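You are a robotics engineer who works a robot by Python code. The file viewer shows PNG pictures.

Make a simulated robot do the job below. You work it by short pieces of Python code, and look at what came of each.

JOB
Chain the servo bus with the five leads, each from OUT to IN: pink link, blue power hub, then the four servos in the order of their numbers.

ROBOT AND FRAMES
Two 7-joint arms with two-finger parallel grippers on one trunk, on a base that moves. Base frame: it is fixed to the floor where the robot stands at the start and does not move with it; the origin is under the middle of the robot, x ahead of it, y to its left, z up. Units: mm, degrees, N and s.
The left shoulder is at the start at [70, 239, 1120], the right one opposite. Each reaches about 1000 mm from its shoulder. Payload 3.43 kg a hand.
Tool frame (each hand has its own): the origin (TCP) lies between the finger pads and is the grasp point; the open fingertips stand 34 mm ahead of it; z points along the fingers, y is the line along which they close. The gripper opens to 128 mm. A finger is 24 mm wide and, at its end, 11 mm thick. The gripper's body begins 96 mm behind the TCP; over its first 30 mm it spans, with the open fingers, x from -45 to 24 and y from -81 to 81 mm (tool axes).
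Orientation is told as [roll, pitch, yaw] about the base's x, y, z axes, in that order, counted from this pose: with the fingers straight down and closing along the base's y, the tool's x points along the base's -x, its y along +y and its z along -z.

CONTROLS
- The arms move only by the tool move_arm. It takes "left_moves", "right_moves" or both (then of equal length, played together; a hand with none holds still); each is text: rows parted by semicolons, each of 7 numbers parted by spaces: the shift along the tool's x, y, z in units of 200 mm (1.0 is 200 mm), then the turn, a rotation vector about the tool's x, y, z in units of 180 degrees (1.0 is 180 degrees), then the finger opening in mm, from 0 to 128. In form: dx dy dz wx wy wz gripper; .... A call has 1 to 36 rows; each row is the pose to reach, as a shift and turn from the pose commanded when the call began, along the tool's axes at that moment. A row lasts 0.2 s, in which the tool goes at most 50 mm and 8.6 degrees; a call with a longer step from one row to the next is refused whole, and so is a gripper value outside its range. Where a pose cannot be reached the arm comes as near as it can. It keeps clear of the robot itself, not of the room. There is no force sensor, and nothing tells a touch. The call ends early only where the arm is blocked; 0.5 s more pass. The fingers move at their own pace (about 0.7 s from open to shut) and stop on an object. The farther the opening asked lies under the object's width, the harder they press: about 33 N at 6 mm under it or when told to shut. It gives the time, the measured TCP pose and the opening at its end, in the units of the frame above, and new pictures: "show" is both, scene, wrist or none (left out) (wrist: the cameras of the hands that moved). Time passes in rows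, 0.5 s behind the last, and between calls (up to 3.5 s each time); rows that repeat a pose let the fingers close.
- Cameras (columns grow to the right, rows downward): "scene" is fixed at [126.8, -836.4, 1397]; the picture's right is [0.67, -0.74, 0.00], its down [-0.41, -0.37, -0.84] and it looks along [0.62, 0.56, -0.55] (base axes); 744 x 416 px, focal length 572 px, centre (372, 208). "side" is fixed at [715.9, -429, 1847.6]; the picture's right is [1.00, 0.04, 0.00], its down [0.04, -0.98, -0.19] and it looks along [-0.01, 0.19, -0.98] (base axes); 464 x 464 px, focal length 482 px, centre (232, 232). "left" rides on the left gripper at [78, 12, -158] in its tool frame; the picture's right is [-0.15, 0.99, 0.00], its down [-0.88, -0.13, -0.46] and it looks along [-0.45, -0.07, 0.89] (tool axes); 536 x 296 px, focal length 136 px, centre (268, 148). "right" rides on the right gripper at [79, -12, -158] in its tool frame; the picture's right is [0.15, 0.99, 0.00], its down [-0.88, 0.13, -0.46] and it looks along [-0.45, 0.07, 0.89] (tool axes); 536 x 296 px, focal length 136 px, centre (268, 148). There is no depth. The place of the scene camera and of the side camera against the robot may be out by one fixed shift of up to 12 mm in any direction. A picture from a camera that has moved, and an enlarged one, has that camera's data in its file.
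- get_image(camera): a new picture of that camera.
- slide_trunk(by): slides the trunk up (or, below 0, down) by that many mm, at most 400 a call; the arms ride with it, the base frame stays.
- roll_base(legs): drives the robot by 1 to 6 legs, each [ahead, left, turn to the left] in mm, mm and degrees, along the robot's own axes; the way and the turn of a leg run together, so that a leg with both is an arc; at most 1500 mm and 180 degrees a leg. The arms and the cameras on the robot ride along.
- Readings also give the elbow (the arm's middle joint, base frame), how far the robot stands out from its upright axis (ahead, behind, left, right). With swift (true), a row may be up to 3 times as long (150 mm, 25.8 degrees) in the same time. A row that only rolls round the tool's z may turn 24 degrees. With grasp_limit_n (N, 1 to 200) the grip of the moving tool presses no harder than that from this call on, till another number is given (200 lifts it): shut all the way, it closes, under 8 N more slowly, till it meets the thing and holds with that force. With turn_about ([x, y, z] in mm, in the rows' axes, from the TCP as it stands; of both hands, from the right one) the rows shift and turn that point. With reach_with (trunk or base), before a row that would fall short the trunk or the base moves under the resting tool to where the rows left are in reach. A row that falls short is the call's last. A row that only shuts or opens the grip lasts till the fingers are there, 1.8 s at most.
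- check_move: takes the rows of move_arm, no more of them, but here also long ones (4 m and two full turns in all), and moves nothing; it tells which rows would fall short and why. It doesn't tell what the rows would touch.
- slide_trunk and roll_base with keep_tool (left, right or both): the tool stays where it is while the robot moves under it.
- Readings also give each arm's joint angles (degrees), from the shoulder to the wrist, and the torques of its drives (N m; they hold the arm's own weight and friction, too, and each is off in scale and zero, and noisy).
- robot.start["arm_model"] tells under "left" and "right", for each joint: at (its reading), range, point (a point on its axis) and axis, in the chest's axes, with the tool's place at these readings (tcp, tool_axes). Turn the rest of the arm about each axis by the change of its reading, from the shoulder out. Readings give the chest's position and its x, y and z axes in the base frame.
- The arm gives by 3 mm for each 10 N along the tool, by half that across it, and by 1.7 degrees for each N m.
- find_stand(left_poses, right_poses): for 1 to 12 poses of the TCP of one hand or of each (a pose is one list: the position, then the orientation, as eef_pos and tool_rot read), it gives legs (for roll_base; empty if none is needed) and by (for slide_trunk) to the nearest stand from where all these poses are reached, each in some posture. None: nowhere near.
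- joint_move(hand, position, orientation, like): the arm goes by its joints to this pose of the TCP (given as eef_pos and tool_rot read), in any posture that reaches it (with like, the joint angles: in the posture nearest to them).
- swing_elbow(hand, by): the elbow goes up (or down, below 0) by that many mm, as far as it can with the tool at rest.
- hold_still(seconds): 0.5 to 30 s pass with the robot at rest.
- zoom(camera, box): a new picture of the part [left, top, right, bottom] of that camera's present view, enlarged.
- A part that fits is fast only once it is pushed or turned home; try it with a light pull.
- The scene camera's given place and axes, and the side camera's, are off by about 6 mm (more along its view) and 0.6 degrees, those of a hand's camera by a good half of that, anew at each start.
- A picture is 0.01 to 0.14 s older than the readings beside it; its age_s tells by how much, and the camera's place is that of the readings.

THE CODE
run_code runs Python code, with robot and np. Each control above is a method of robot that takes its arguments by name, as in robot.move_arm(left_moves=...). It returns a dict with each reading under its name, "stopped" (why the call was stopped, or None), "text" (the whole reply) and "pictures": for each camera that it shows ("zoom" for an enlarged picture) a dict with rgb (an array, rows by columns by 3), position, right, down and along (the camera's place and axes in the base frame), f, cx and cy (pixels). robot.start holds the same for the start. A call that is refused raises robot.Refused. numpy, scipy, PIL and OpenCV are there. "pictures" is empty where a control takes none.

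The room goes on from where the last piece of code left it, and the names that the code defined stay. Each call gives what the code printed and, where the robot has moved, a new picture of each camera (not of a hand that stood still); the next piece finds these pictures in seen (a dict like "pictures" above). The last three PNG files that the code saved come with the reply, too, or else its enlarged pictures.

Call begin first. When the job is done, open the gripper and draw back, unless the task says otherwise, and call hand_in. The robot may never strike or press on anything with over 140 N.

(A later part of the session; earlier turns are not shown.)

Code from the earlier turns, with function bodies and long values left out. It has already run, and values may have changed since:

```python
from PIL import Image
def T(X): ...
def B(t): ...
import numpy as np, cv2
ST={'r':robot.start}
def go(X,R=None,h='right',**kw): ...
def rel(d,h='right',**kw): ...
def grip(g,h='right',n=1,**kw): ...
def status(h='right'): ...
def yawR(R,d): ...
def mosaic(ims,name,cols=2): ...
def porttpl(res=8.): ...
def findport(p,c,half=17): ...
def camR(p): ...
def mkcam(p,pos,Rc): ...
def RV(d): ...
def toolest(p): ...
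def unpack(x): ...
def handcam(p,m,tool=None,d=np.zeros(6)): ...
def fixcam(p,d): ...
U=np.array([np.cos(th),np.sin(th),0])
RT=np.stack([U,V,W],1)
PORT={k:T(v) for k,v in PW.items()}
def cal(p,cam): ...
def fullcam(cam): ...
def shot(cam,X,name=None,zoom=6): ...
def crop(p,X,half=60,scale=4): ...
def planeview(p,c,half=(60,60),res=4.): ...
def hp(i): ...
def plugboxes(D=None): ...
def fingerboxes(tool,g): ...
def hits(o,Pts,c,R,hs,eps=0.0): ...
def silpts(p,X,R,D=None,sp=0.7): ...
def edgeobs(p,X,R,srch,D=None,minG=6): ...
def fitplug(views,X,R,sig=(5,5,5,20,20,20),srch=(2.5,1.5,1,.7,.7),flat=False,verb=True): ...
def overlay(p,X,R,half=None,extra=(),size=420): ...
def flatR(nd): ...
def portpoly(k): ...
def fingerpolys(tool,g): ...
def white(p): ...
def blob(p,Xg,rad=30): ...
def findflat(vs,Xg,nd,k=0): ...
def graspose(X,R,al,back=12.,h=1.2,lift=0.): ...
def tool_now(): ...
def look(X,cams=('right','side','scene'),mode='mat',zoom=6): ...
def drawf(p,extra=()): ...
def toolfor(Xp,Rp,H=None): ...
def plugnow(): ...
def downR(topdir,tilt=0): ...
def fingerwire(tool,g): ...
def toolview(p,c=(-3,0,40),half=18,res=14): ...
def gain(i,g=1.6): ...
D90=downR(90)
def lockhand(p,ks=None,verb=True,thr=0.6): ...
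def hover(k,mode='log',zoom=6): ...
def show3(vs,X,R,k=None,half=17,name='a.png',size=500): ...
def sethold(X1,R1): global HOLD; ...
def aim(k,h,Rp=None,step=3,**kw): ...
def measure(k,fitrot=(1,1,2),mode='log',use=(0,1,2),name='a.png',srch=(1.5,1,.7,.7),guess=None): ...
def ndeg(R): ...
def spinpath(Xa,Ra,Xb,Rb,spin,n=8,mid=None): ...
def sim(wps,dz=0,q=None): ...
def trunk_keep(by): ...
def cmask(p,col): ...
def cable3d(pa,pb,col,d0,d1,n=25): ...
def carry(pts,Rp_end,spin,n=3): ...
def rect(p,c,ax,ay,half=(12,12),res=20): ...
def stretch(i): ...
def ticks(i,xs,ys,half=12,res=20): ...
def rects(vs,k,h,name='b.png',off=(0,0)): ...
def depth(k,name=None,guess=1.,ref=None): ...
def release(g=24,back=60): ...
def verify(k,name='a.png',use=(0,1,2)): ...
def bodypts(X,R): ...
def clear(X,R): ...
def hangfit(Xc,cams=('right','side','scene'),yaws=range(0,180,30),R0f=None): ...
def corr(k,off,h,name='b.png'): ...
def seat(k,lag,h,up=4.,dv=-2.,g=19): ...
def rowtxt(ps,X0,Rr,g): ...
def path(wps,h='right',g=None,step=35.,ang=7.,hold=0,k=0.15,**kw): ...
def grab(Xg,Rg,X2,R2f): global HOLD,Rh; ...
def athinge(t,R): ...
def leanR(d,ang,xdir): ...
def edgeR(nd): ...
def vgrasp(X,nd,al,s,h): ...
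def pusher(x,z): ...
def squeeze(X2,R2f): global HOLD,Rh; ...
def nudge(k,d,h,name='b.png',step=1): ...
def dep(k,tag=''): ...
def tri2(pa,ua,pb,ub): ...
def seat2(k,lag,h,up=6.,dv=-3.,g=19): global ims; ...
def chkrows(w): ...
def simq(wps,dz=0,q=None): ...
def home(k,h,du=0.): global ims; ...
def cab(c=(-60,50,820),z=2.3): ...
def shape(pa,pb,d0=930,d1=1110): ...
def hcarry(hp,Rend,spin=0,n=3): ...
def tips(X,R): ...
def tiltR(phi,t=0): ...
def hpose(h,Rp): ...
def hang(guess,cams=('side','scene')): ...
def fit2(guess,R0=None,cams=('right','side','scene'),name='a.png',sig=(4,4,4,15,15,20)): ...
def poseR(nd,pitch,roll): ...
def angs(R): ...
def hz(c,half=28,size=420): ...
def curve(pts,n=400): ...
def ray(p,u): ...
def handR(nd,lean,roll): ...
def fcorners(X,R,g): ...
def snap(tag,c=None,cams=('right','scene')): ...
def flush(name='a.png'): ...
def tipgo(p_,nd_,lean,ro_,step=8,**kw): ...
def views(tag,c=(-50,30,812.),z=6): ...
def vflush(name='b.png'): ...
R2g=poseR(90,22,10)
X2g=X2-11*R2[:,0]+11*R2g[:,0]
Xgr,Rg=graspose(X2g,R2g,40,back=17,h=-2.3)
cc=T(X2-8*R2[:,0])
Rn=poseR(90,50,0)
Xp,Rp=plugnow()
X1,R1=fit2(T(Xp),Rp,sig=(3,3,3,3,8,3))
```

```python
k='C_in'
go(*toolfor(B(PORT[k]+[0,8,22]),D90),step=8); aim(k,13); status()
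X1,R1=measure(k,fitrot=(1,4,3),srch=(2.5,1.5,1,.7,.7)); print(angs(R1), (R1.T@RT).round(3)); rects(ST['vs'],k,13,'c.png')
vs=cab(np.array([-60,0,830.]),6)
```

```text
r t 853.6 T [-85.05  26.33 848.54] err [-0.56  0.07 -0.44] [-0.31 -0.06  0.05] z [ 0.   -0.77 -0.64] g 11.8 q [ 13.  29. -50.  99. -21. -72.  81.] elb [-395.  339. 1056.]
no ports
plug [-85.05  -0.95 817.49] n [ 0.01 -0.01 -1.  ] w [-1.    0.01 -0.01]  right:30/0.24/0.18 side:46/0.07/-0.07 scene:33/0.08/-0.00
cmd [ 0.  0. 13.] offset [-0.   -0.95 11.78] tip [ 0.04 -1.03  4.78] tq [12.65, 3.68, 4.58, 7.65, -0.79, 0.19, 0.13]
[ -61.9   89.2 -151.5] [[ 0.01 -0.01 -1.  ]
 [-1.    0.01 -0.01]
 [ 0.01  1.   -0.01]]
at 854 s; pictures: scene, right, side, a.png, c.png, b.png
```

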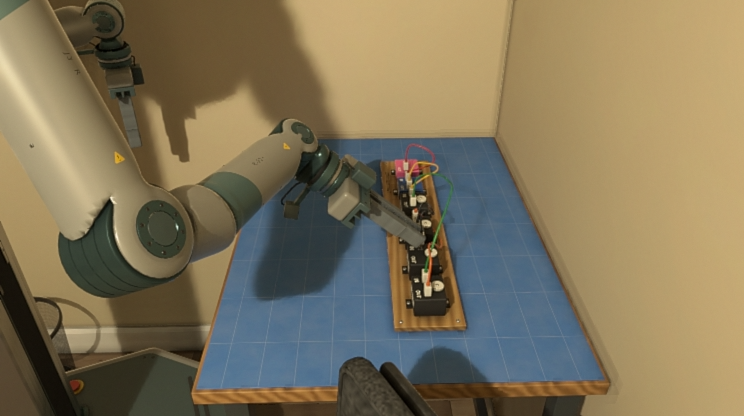

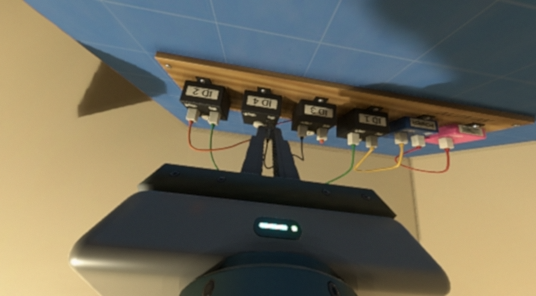

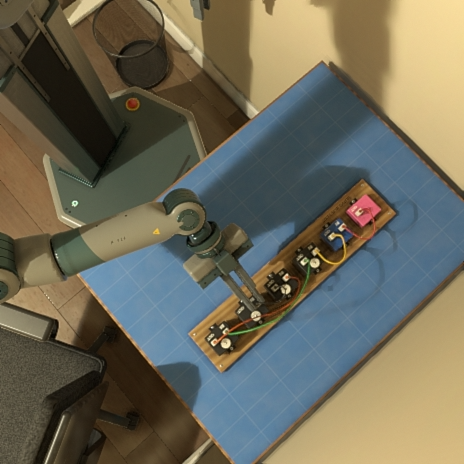

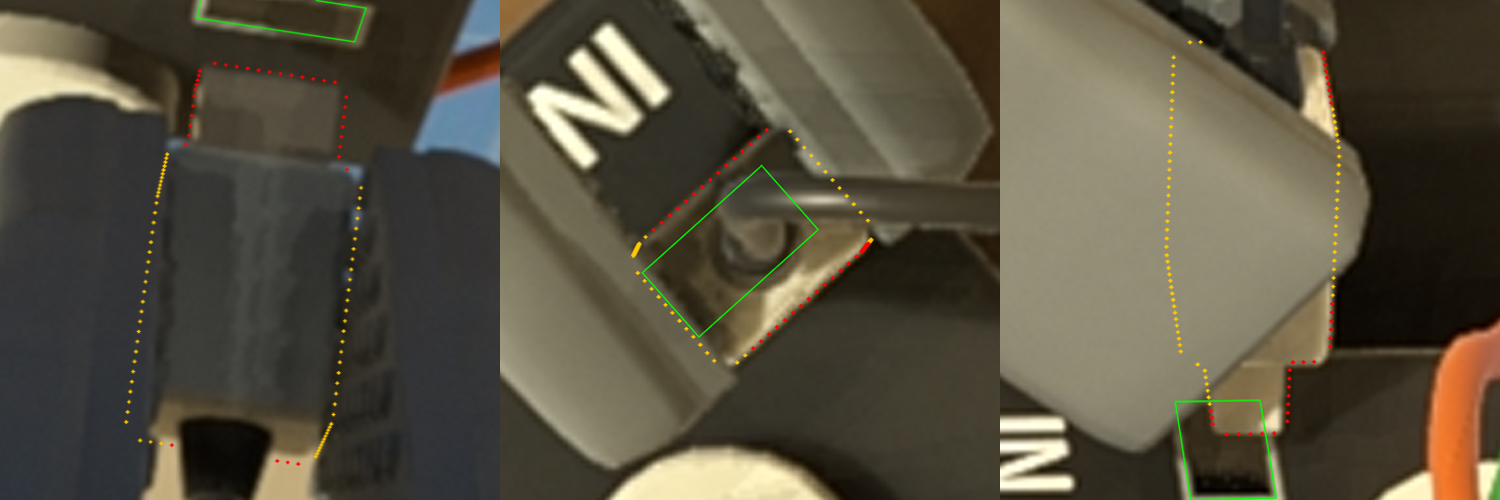

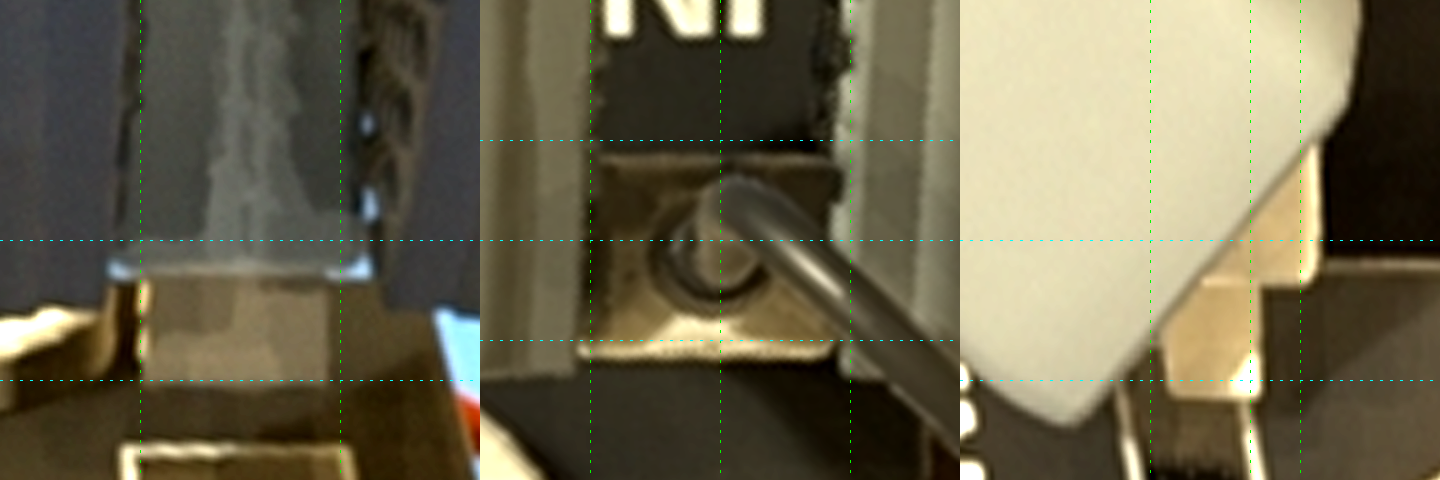

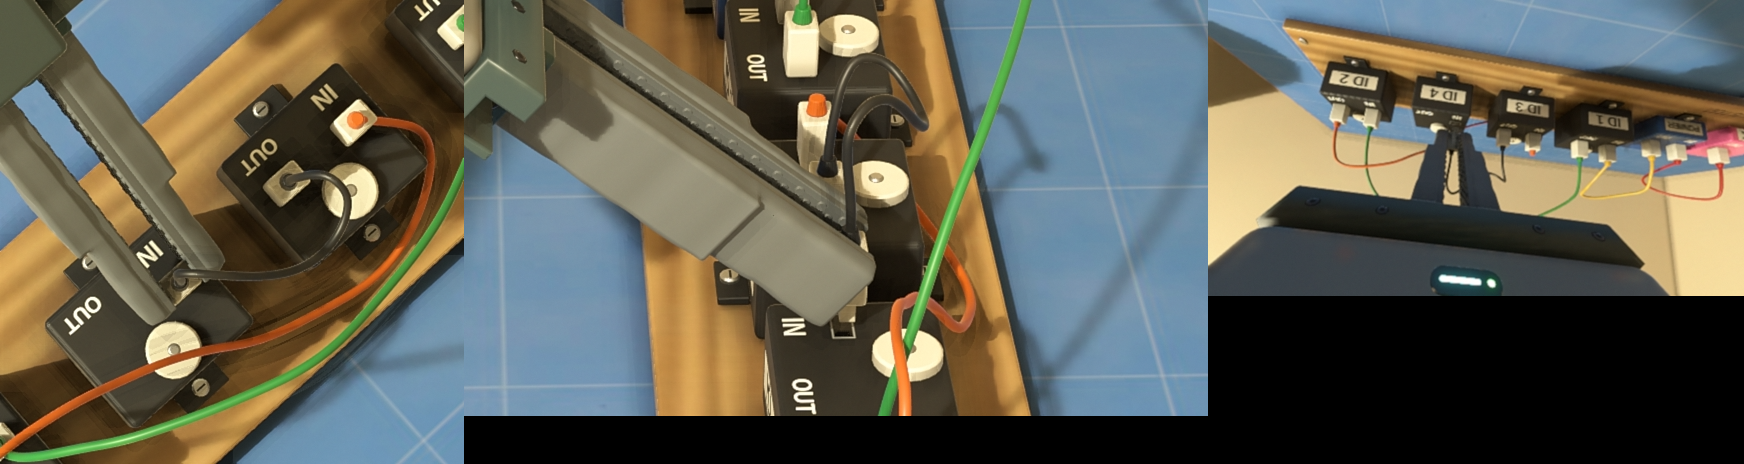

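```python
corr(k,np.array([0.0,-0.95,11.9]),8.3); X1,R1=measure(k,fitrot=(1,1,2),use=(1,2)); status()
```

```text
no ports
no ports
plug [-85.38  -0.24 813.92] n [ 0.01 -0.01 -1.  ] w [-1.    0.01 -0.01]  side:51/0.08/-0.08 scene:37/0.09/-0.08
cmd [0.  0.  8.3] offset [-0.33 -0.24  8.21] tip [-0.29 -0.31  1.21] tq [11.61, 3.83, 3.55, 7.16, -0.8, 0.23, 0.09]
r t 854.5 T [-85.05  27.28 844.94] err [-1.16  0.8  -0.34] [-0.21 -0.06 -0.15] z [ 0.   -0.77 -0.64] g 11.8 q [ 12.  29. -50.  99. -22. -72.  81.] elb [-395.  338. 1053.]
at 854 s; pictures: scene, right, side, b.png, a.png
```

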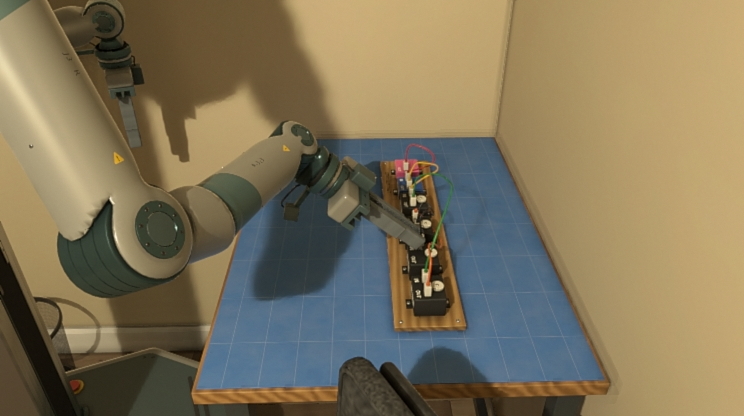

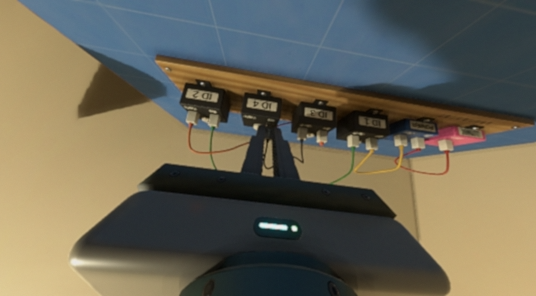

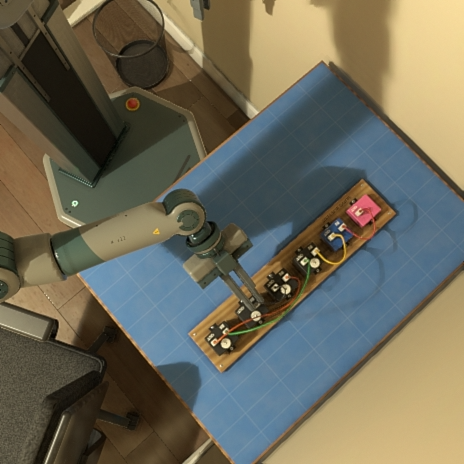

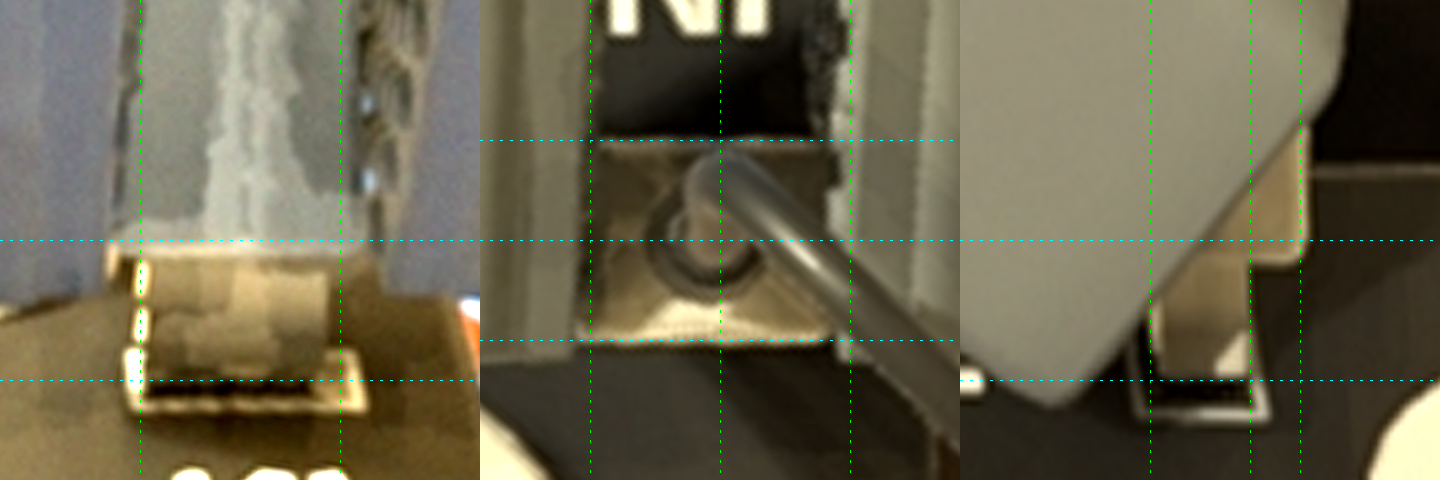

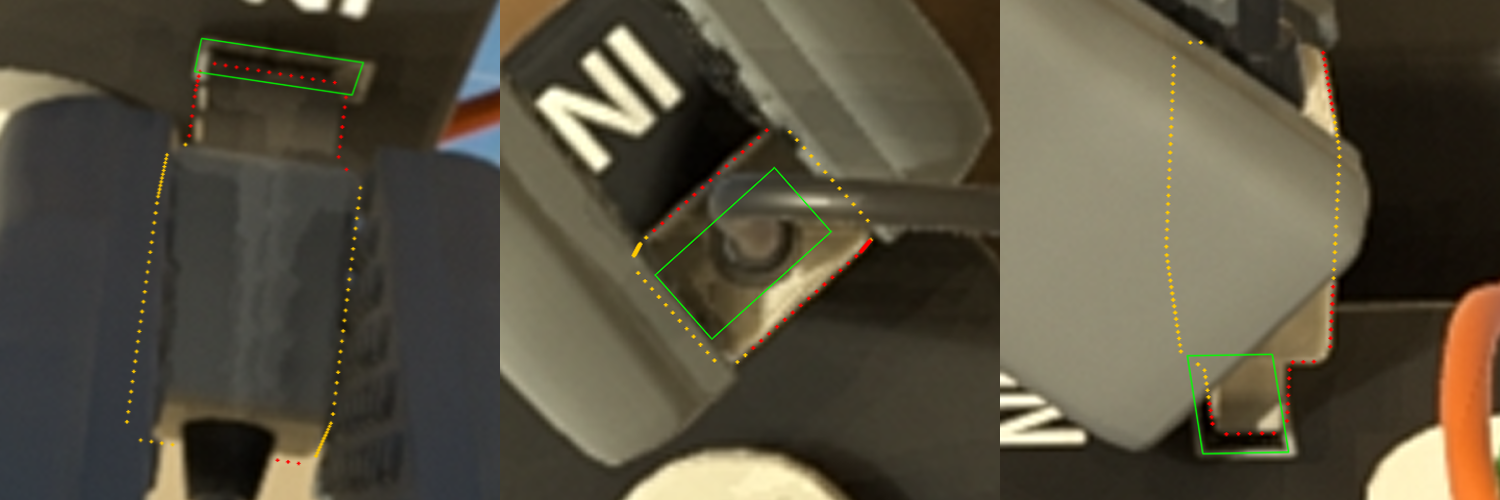

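```python
nudge(k,[0.1,0.1,-2.6],5.7); status()
```

```text
no ports
tq [9.34, 4.37, 2.87, 7.54, -0.18, -0.04, 0.11]
r t 855.4 T [-84.95  27.38 842.34] err [0.02 0.31 0.76] [-0.11 -0.13 -0.08] z [ 0.   -0.77 -0.64] g 11.8 q [ 13.  29. -50.  99. -22. -71.  81.] elb [-391.  338. 1053.]
at 855 s; pictures: scene, side, b.png
```

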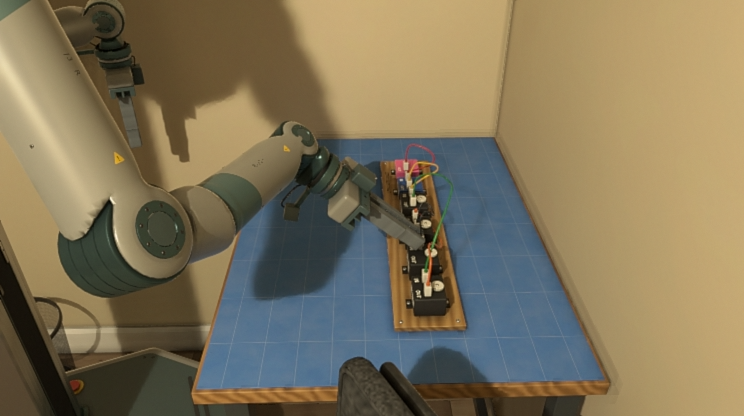

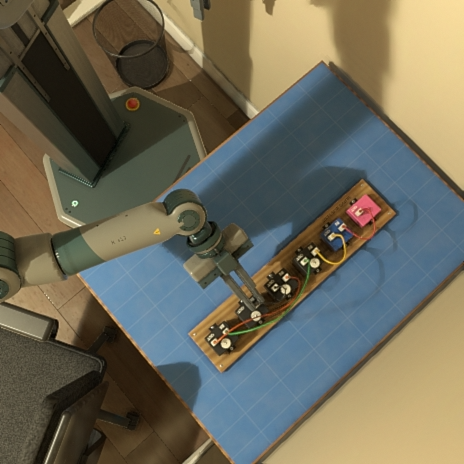

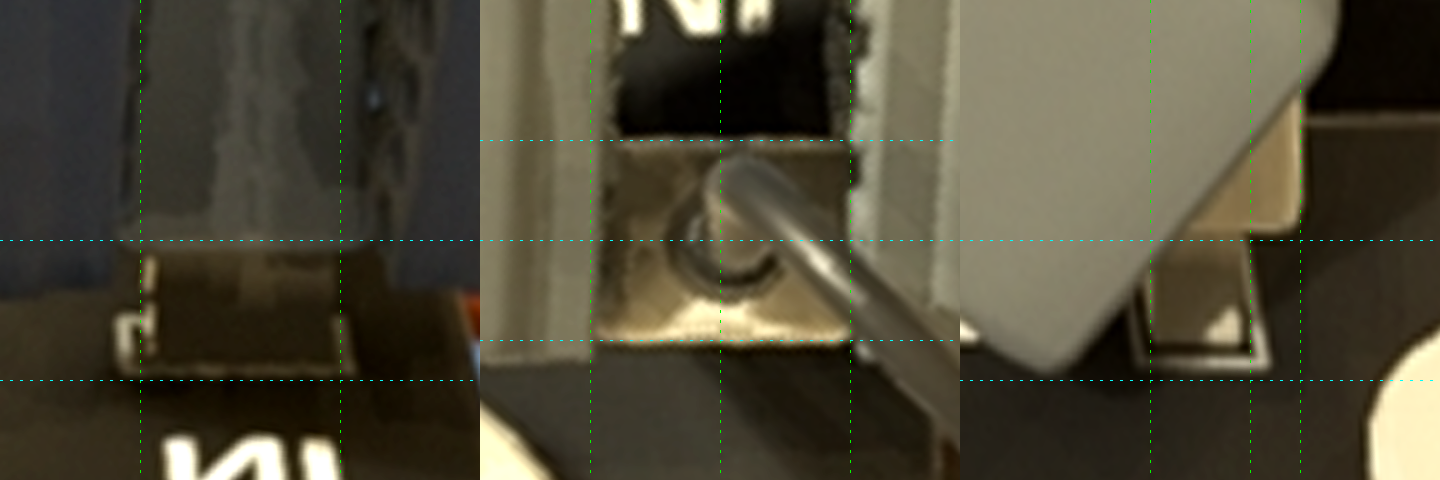

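```python
nudge(k,[-0.7,0,0],5.7); status()
```

```text
no ports
tq [10.22, 4.54, 3.26, 7.3, 0.09, -0.1, 0.04]
r t 855.7 T [-85.65  27.38 842.34] err [0.58 0.3  0.56] [-0.11 -0.13 -0.08] z [ 0.   -0.77 -0.64] g 11.8 q [ 12.  29. -50.  99. -22. -71.  81.] elb [-391.  339. 1054.]
at 856 s; pictures: scene, side, b.png
```

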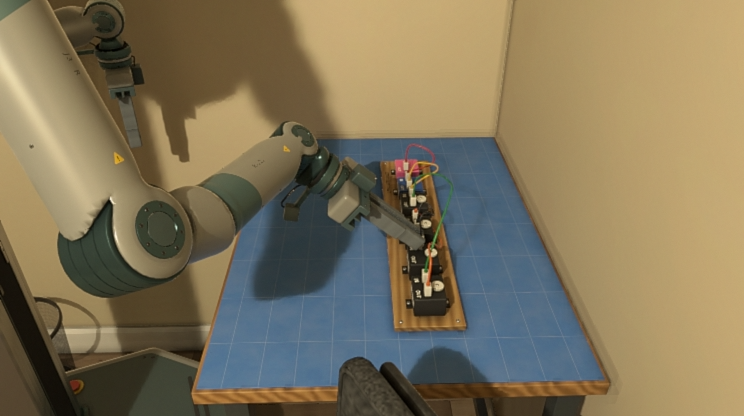

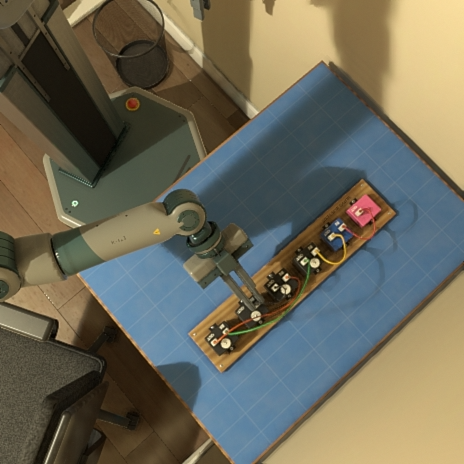

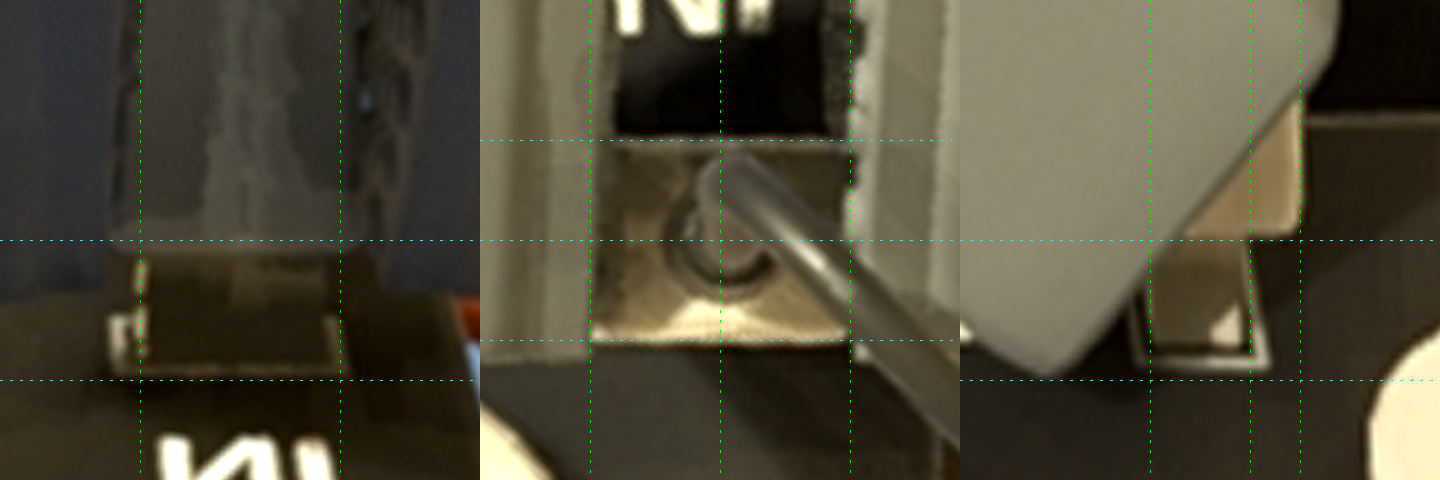

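```python
ims=[]
rel([-0.25,0,-3],step=1.5,k=0);dep(k,'3'); status()
im=np.array(Image.open('t.png'))[:,:,:3];Image.fromarray(im).save('a.png')
```

```text
no ports
3 tq [8.69, 3.52, 2.05, 5.57, 0.56, -0.15, 0.1] lag [-0.3 -0.3  3.4]
r t 856.5 T [-85.9   27.38 839.34] err [-0.29 -0.29  3.36] [-0.21 -0.06 -0.15] z [ 0.   -0.77 -0.64] g 11.8 q [ 12.  28. -50.  98. -22. -71.  81.] elb [-393.  342. 1051.]
at 856 s; pictures: scene, side, t.png, a.png
```

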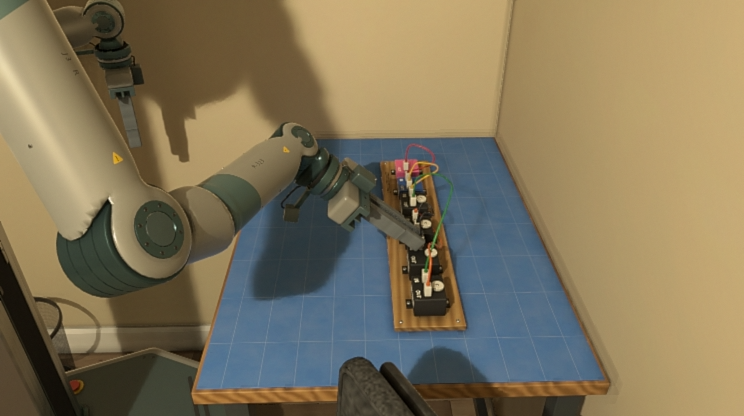

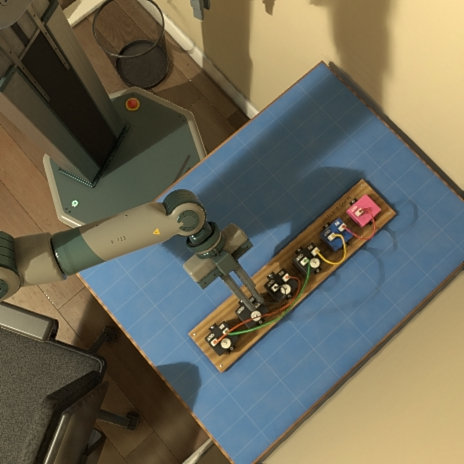

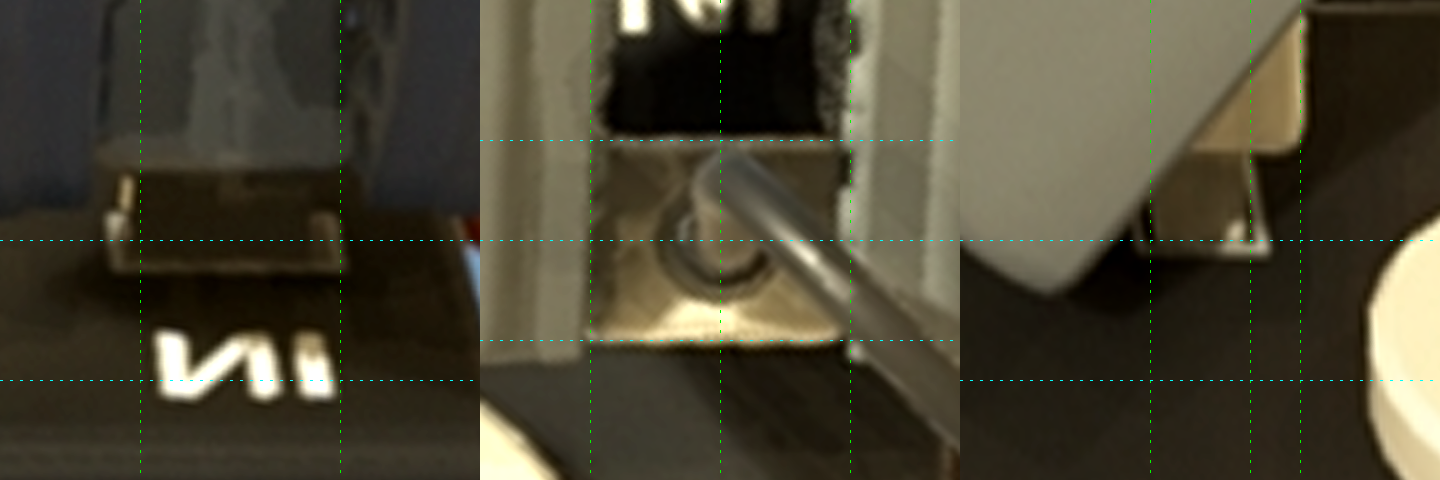

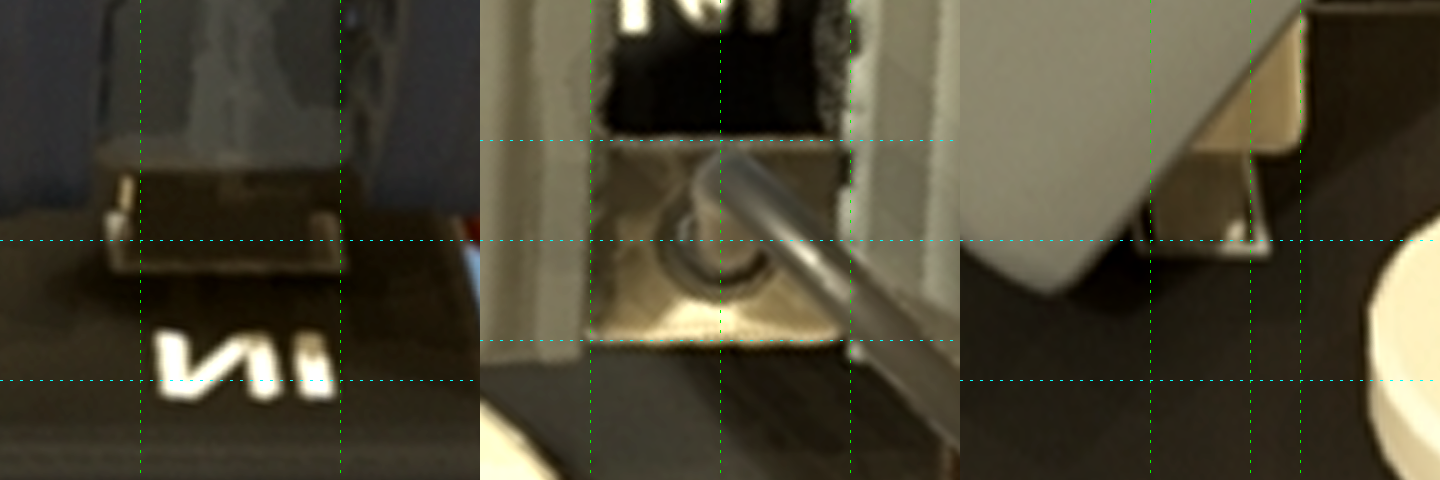

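```python
ims=[]
rel([0.2,0,-4],step=1.5,k=0);dep(k,'7')
rel([0,0,-3],step=1.5,k=0);dep(k,'10'); status()
im=np.array(Image.open('t.png'))[:,:,:3];mosaic(ims,'b.png',3);Image.fromarray(im).save('a.png')
```

```text
no ports
7 tq [7.37, 2.79, 1.4, 5.46, 1.08, -0.23, 0.04] lag [ 0.4 -0.6  1.7]
no ports
10 tq [6.29, 2.4, 1.09, 4.69, 1.67, 0.07, 0.11] lag [ 0.3 -0.5  4.4]
r t 858.1 T [-85.7   27.38 832.34] err [ 0.29 -0.48  4.36] [-0.31  0.   -0.33] z [ 0.   -0.77 -0.64] g 11.8 q [ 12.  28. -50.  97. -23. -70.  82.] elb [-390.  340. 1053.]
at 858 s; pictures: scene, right, side, t.png, b.png, a.png
```

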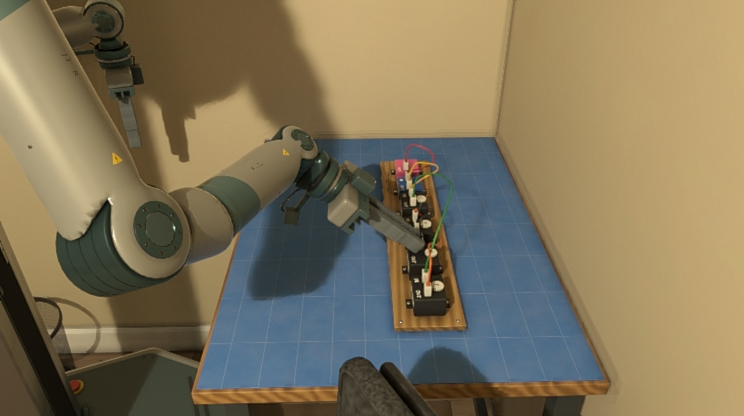

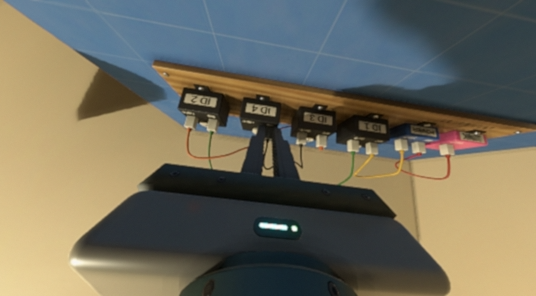

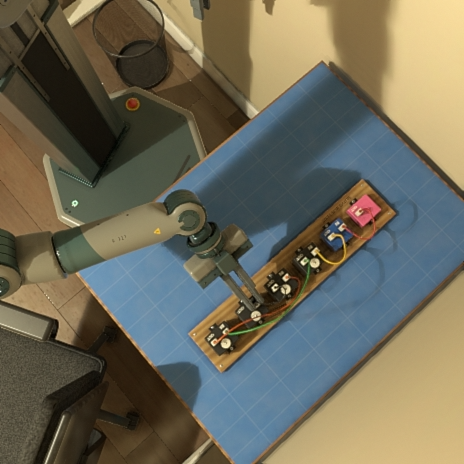

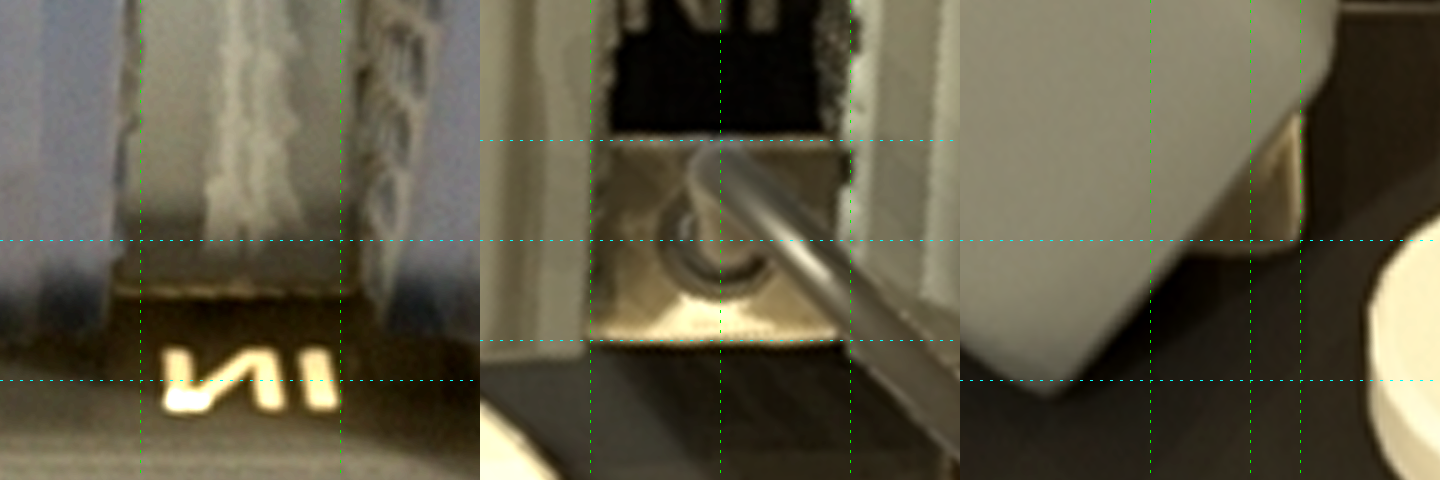

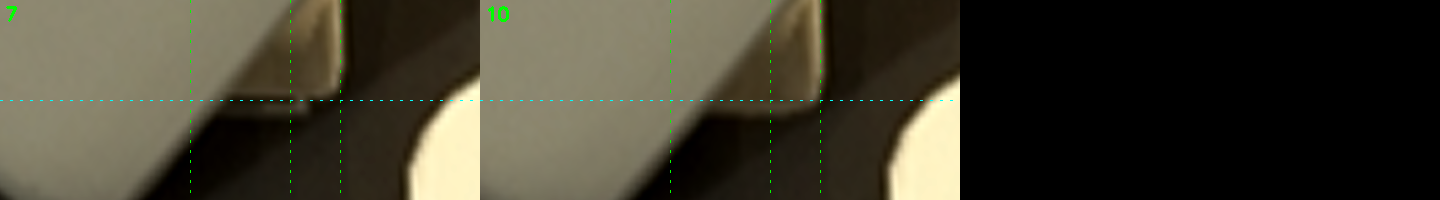

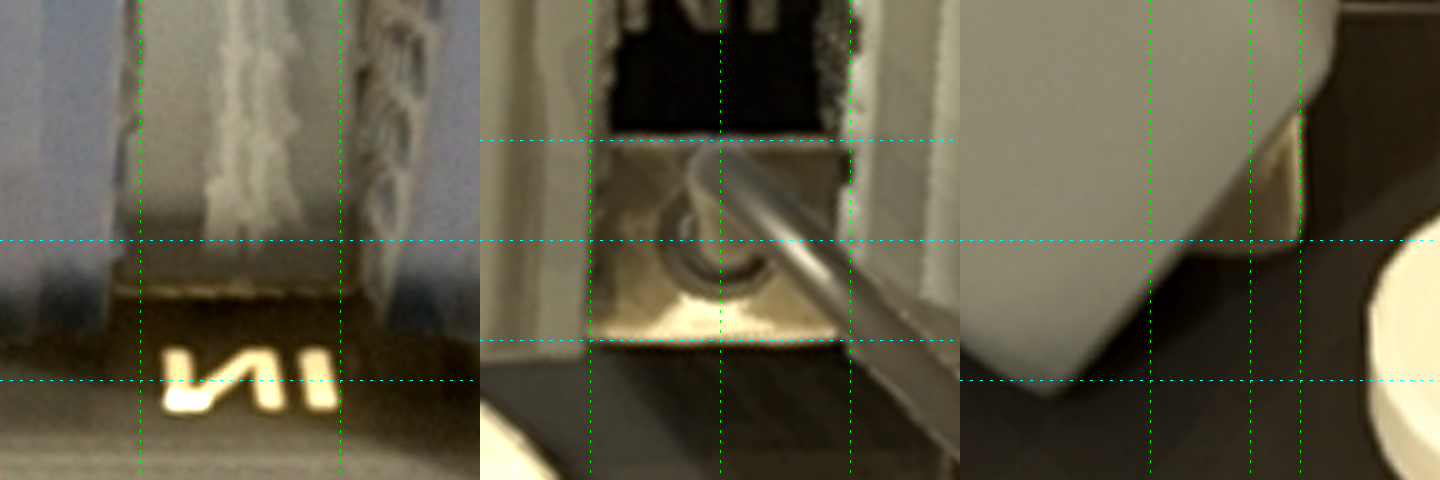

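```python
ims=[]
rel([0,0,4.2],step=2,k=0);dep(k,'eased');grip(16.5);dep(k,'open');rel([0.3,-1.5,4.5],step=2,k=0);dep(k,'up');grip(0);dep(k,'regrip');status()
im=np.array(Image.open('t.png'))[:,:,:3];mosaic(ims,'b.png',3);Image.fromarray(im).save('a.png')
```

```text
no ports
eased tq [9.32, 3.01, 3.03, 6.72, 0.49, -0.07, 0.1] lag [ 0.4 -0.7  0.3]
no ports
open tq [10.85, 3.5, 3.46, 6.79, 0.07, -0.05, 0.0] lag [0.1 1.4 0.4]
no ports
up tq [12.31, 3.71, 4.68, 8.52, -0.69, 0.07, -0.03] lag [ 0.1  0.5 -0.2]
no ports
regrip tq [12.95, 3.49, 3.67, 7.79, -0.67, 0.06, 0.07] lag [ 0.2  0.5 -0.1]
r t 861.1 T [-85.4   25.88 841.04] err [ 0.22  0.53 -0.14] [-0.11  0.   -0.13] z [ 0.   -0.77 -0.64] g 11.8 q [ 12.  28. -50.  98. -22. -71.  81.] elb [-392.  339. 1055.]
at 861 s; pictures: scene, right, side, t.png, b.png, a.png
```

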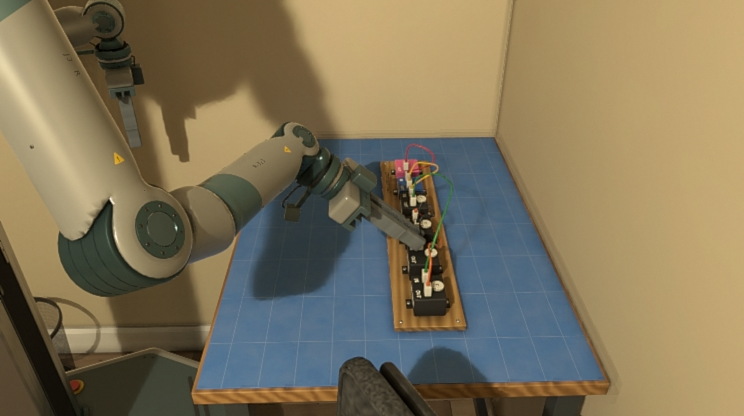

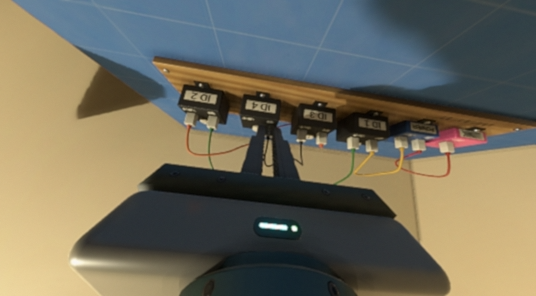

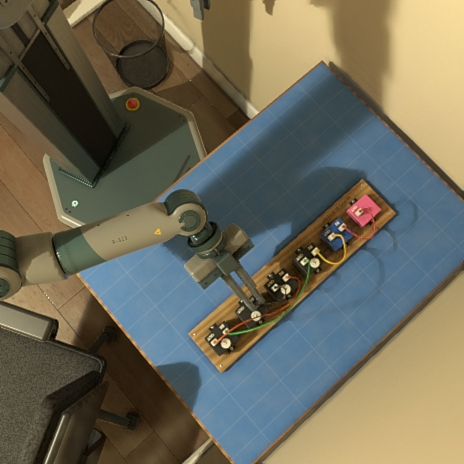

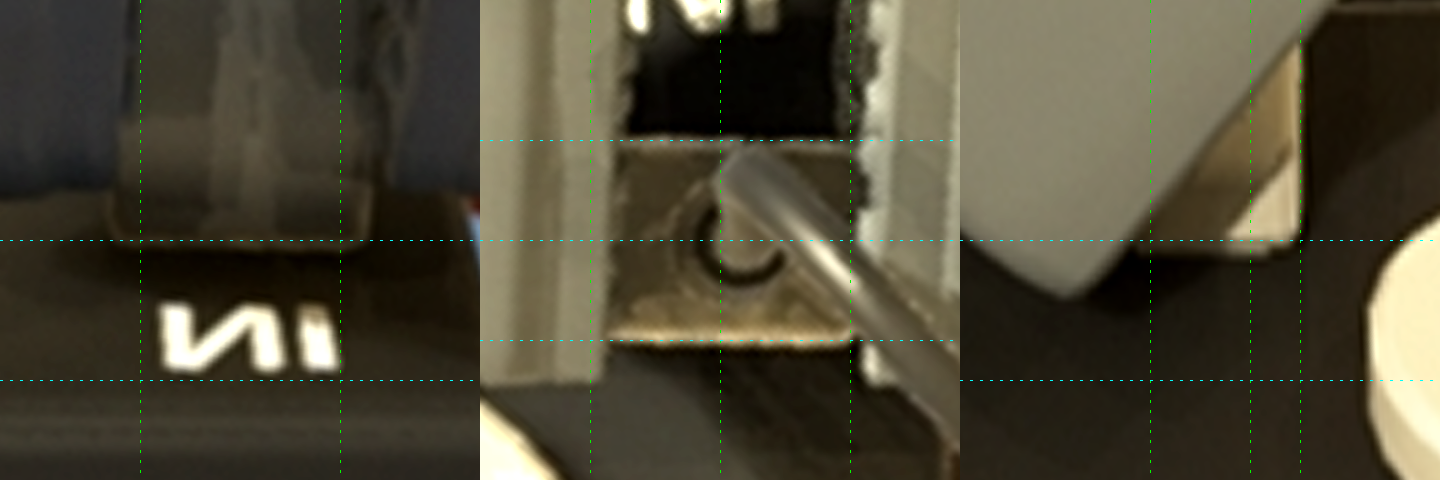

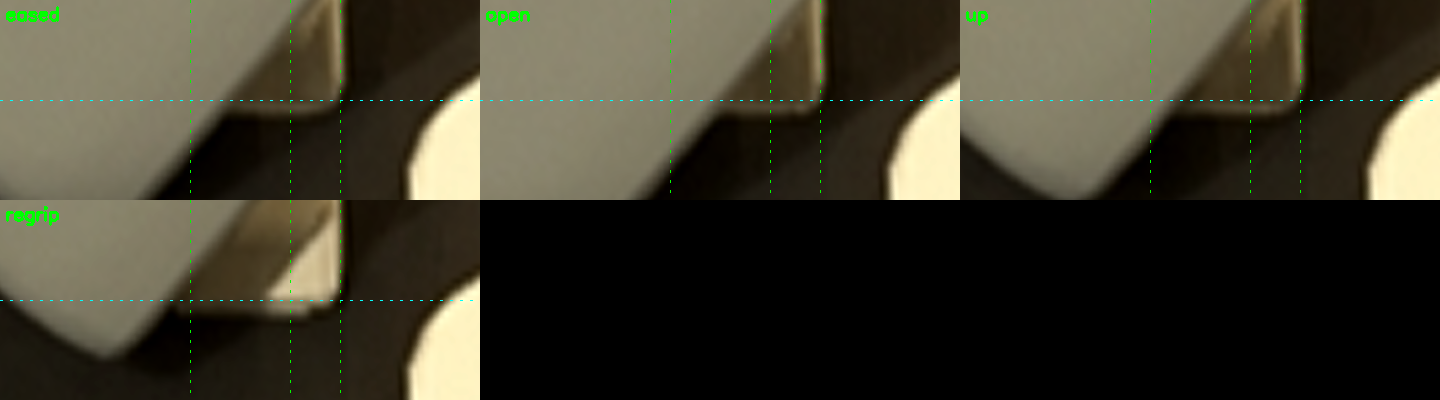

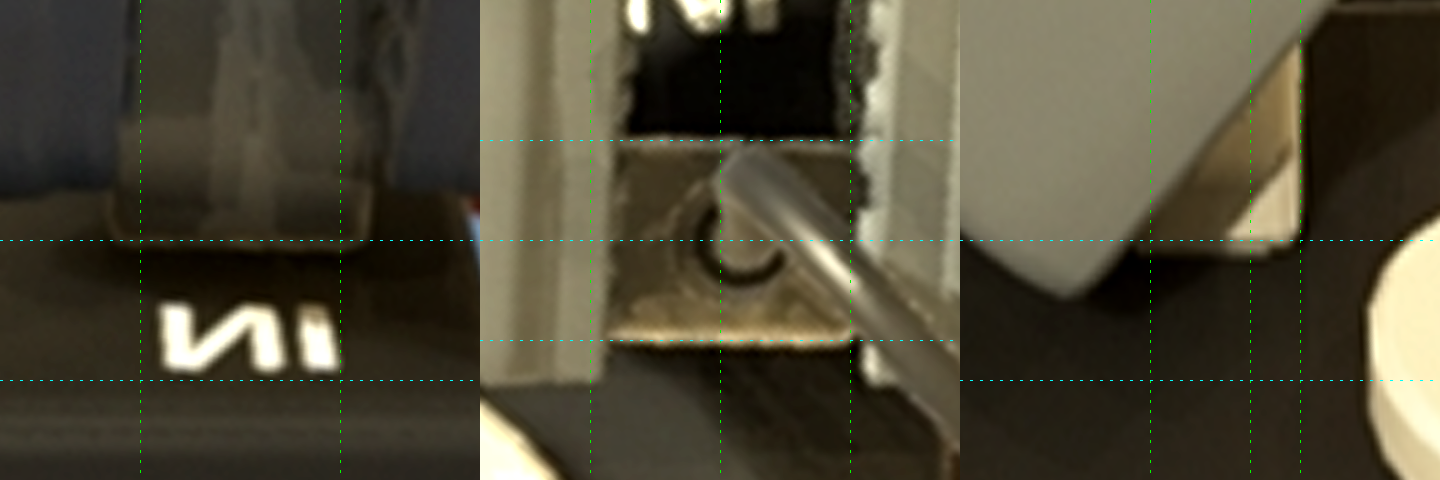

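```python
home(k,0.7,du=-0.7)
```

```text
no ports
half tq [8.22, 3.29, 2.28, 5.97, 0.39, -0.25, 0.15] lag [0.8 0.8 2.4]
no ports
pushed tq [3.58, 2.94, 0.29, 1.77, 2.54, -0.12, 0.09] lag [0.2 0.2 8.8]
no ports
pulled tq [11.71, 5.13, 4.49, 7.81, -0.84, -0.82, -0.02] lag [ 0.6  0.9 -1.2]
no ports
pushed again tq [3.27, 3.23, 0.24, 0.85, 2.63, -0.19, 0.07] lag [0.8 1.4 9.2]
no ports
eased tq [10.43, 4.84, 3.81, 6.98, -0.1, -0.5, 0.04] lag [0.3 0.7 1.2]
r t 867.8 T [-86.1   25.88 839.34] err [0.35 0.65 1.16] [-0.21 -0.19 -0.2 ] z [ 0.   -0.77 -0.64] g 11.4 q [ 12.  28. -50.  98. -22. -71.  81.] elb [-393.  339. 1053.]
at 868 s; pictures: scene, side, t.png, b.png, a.png
```

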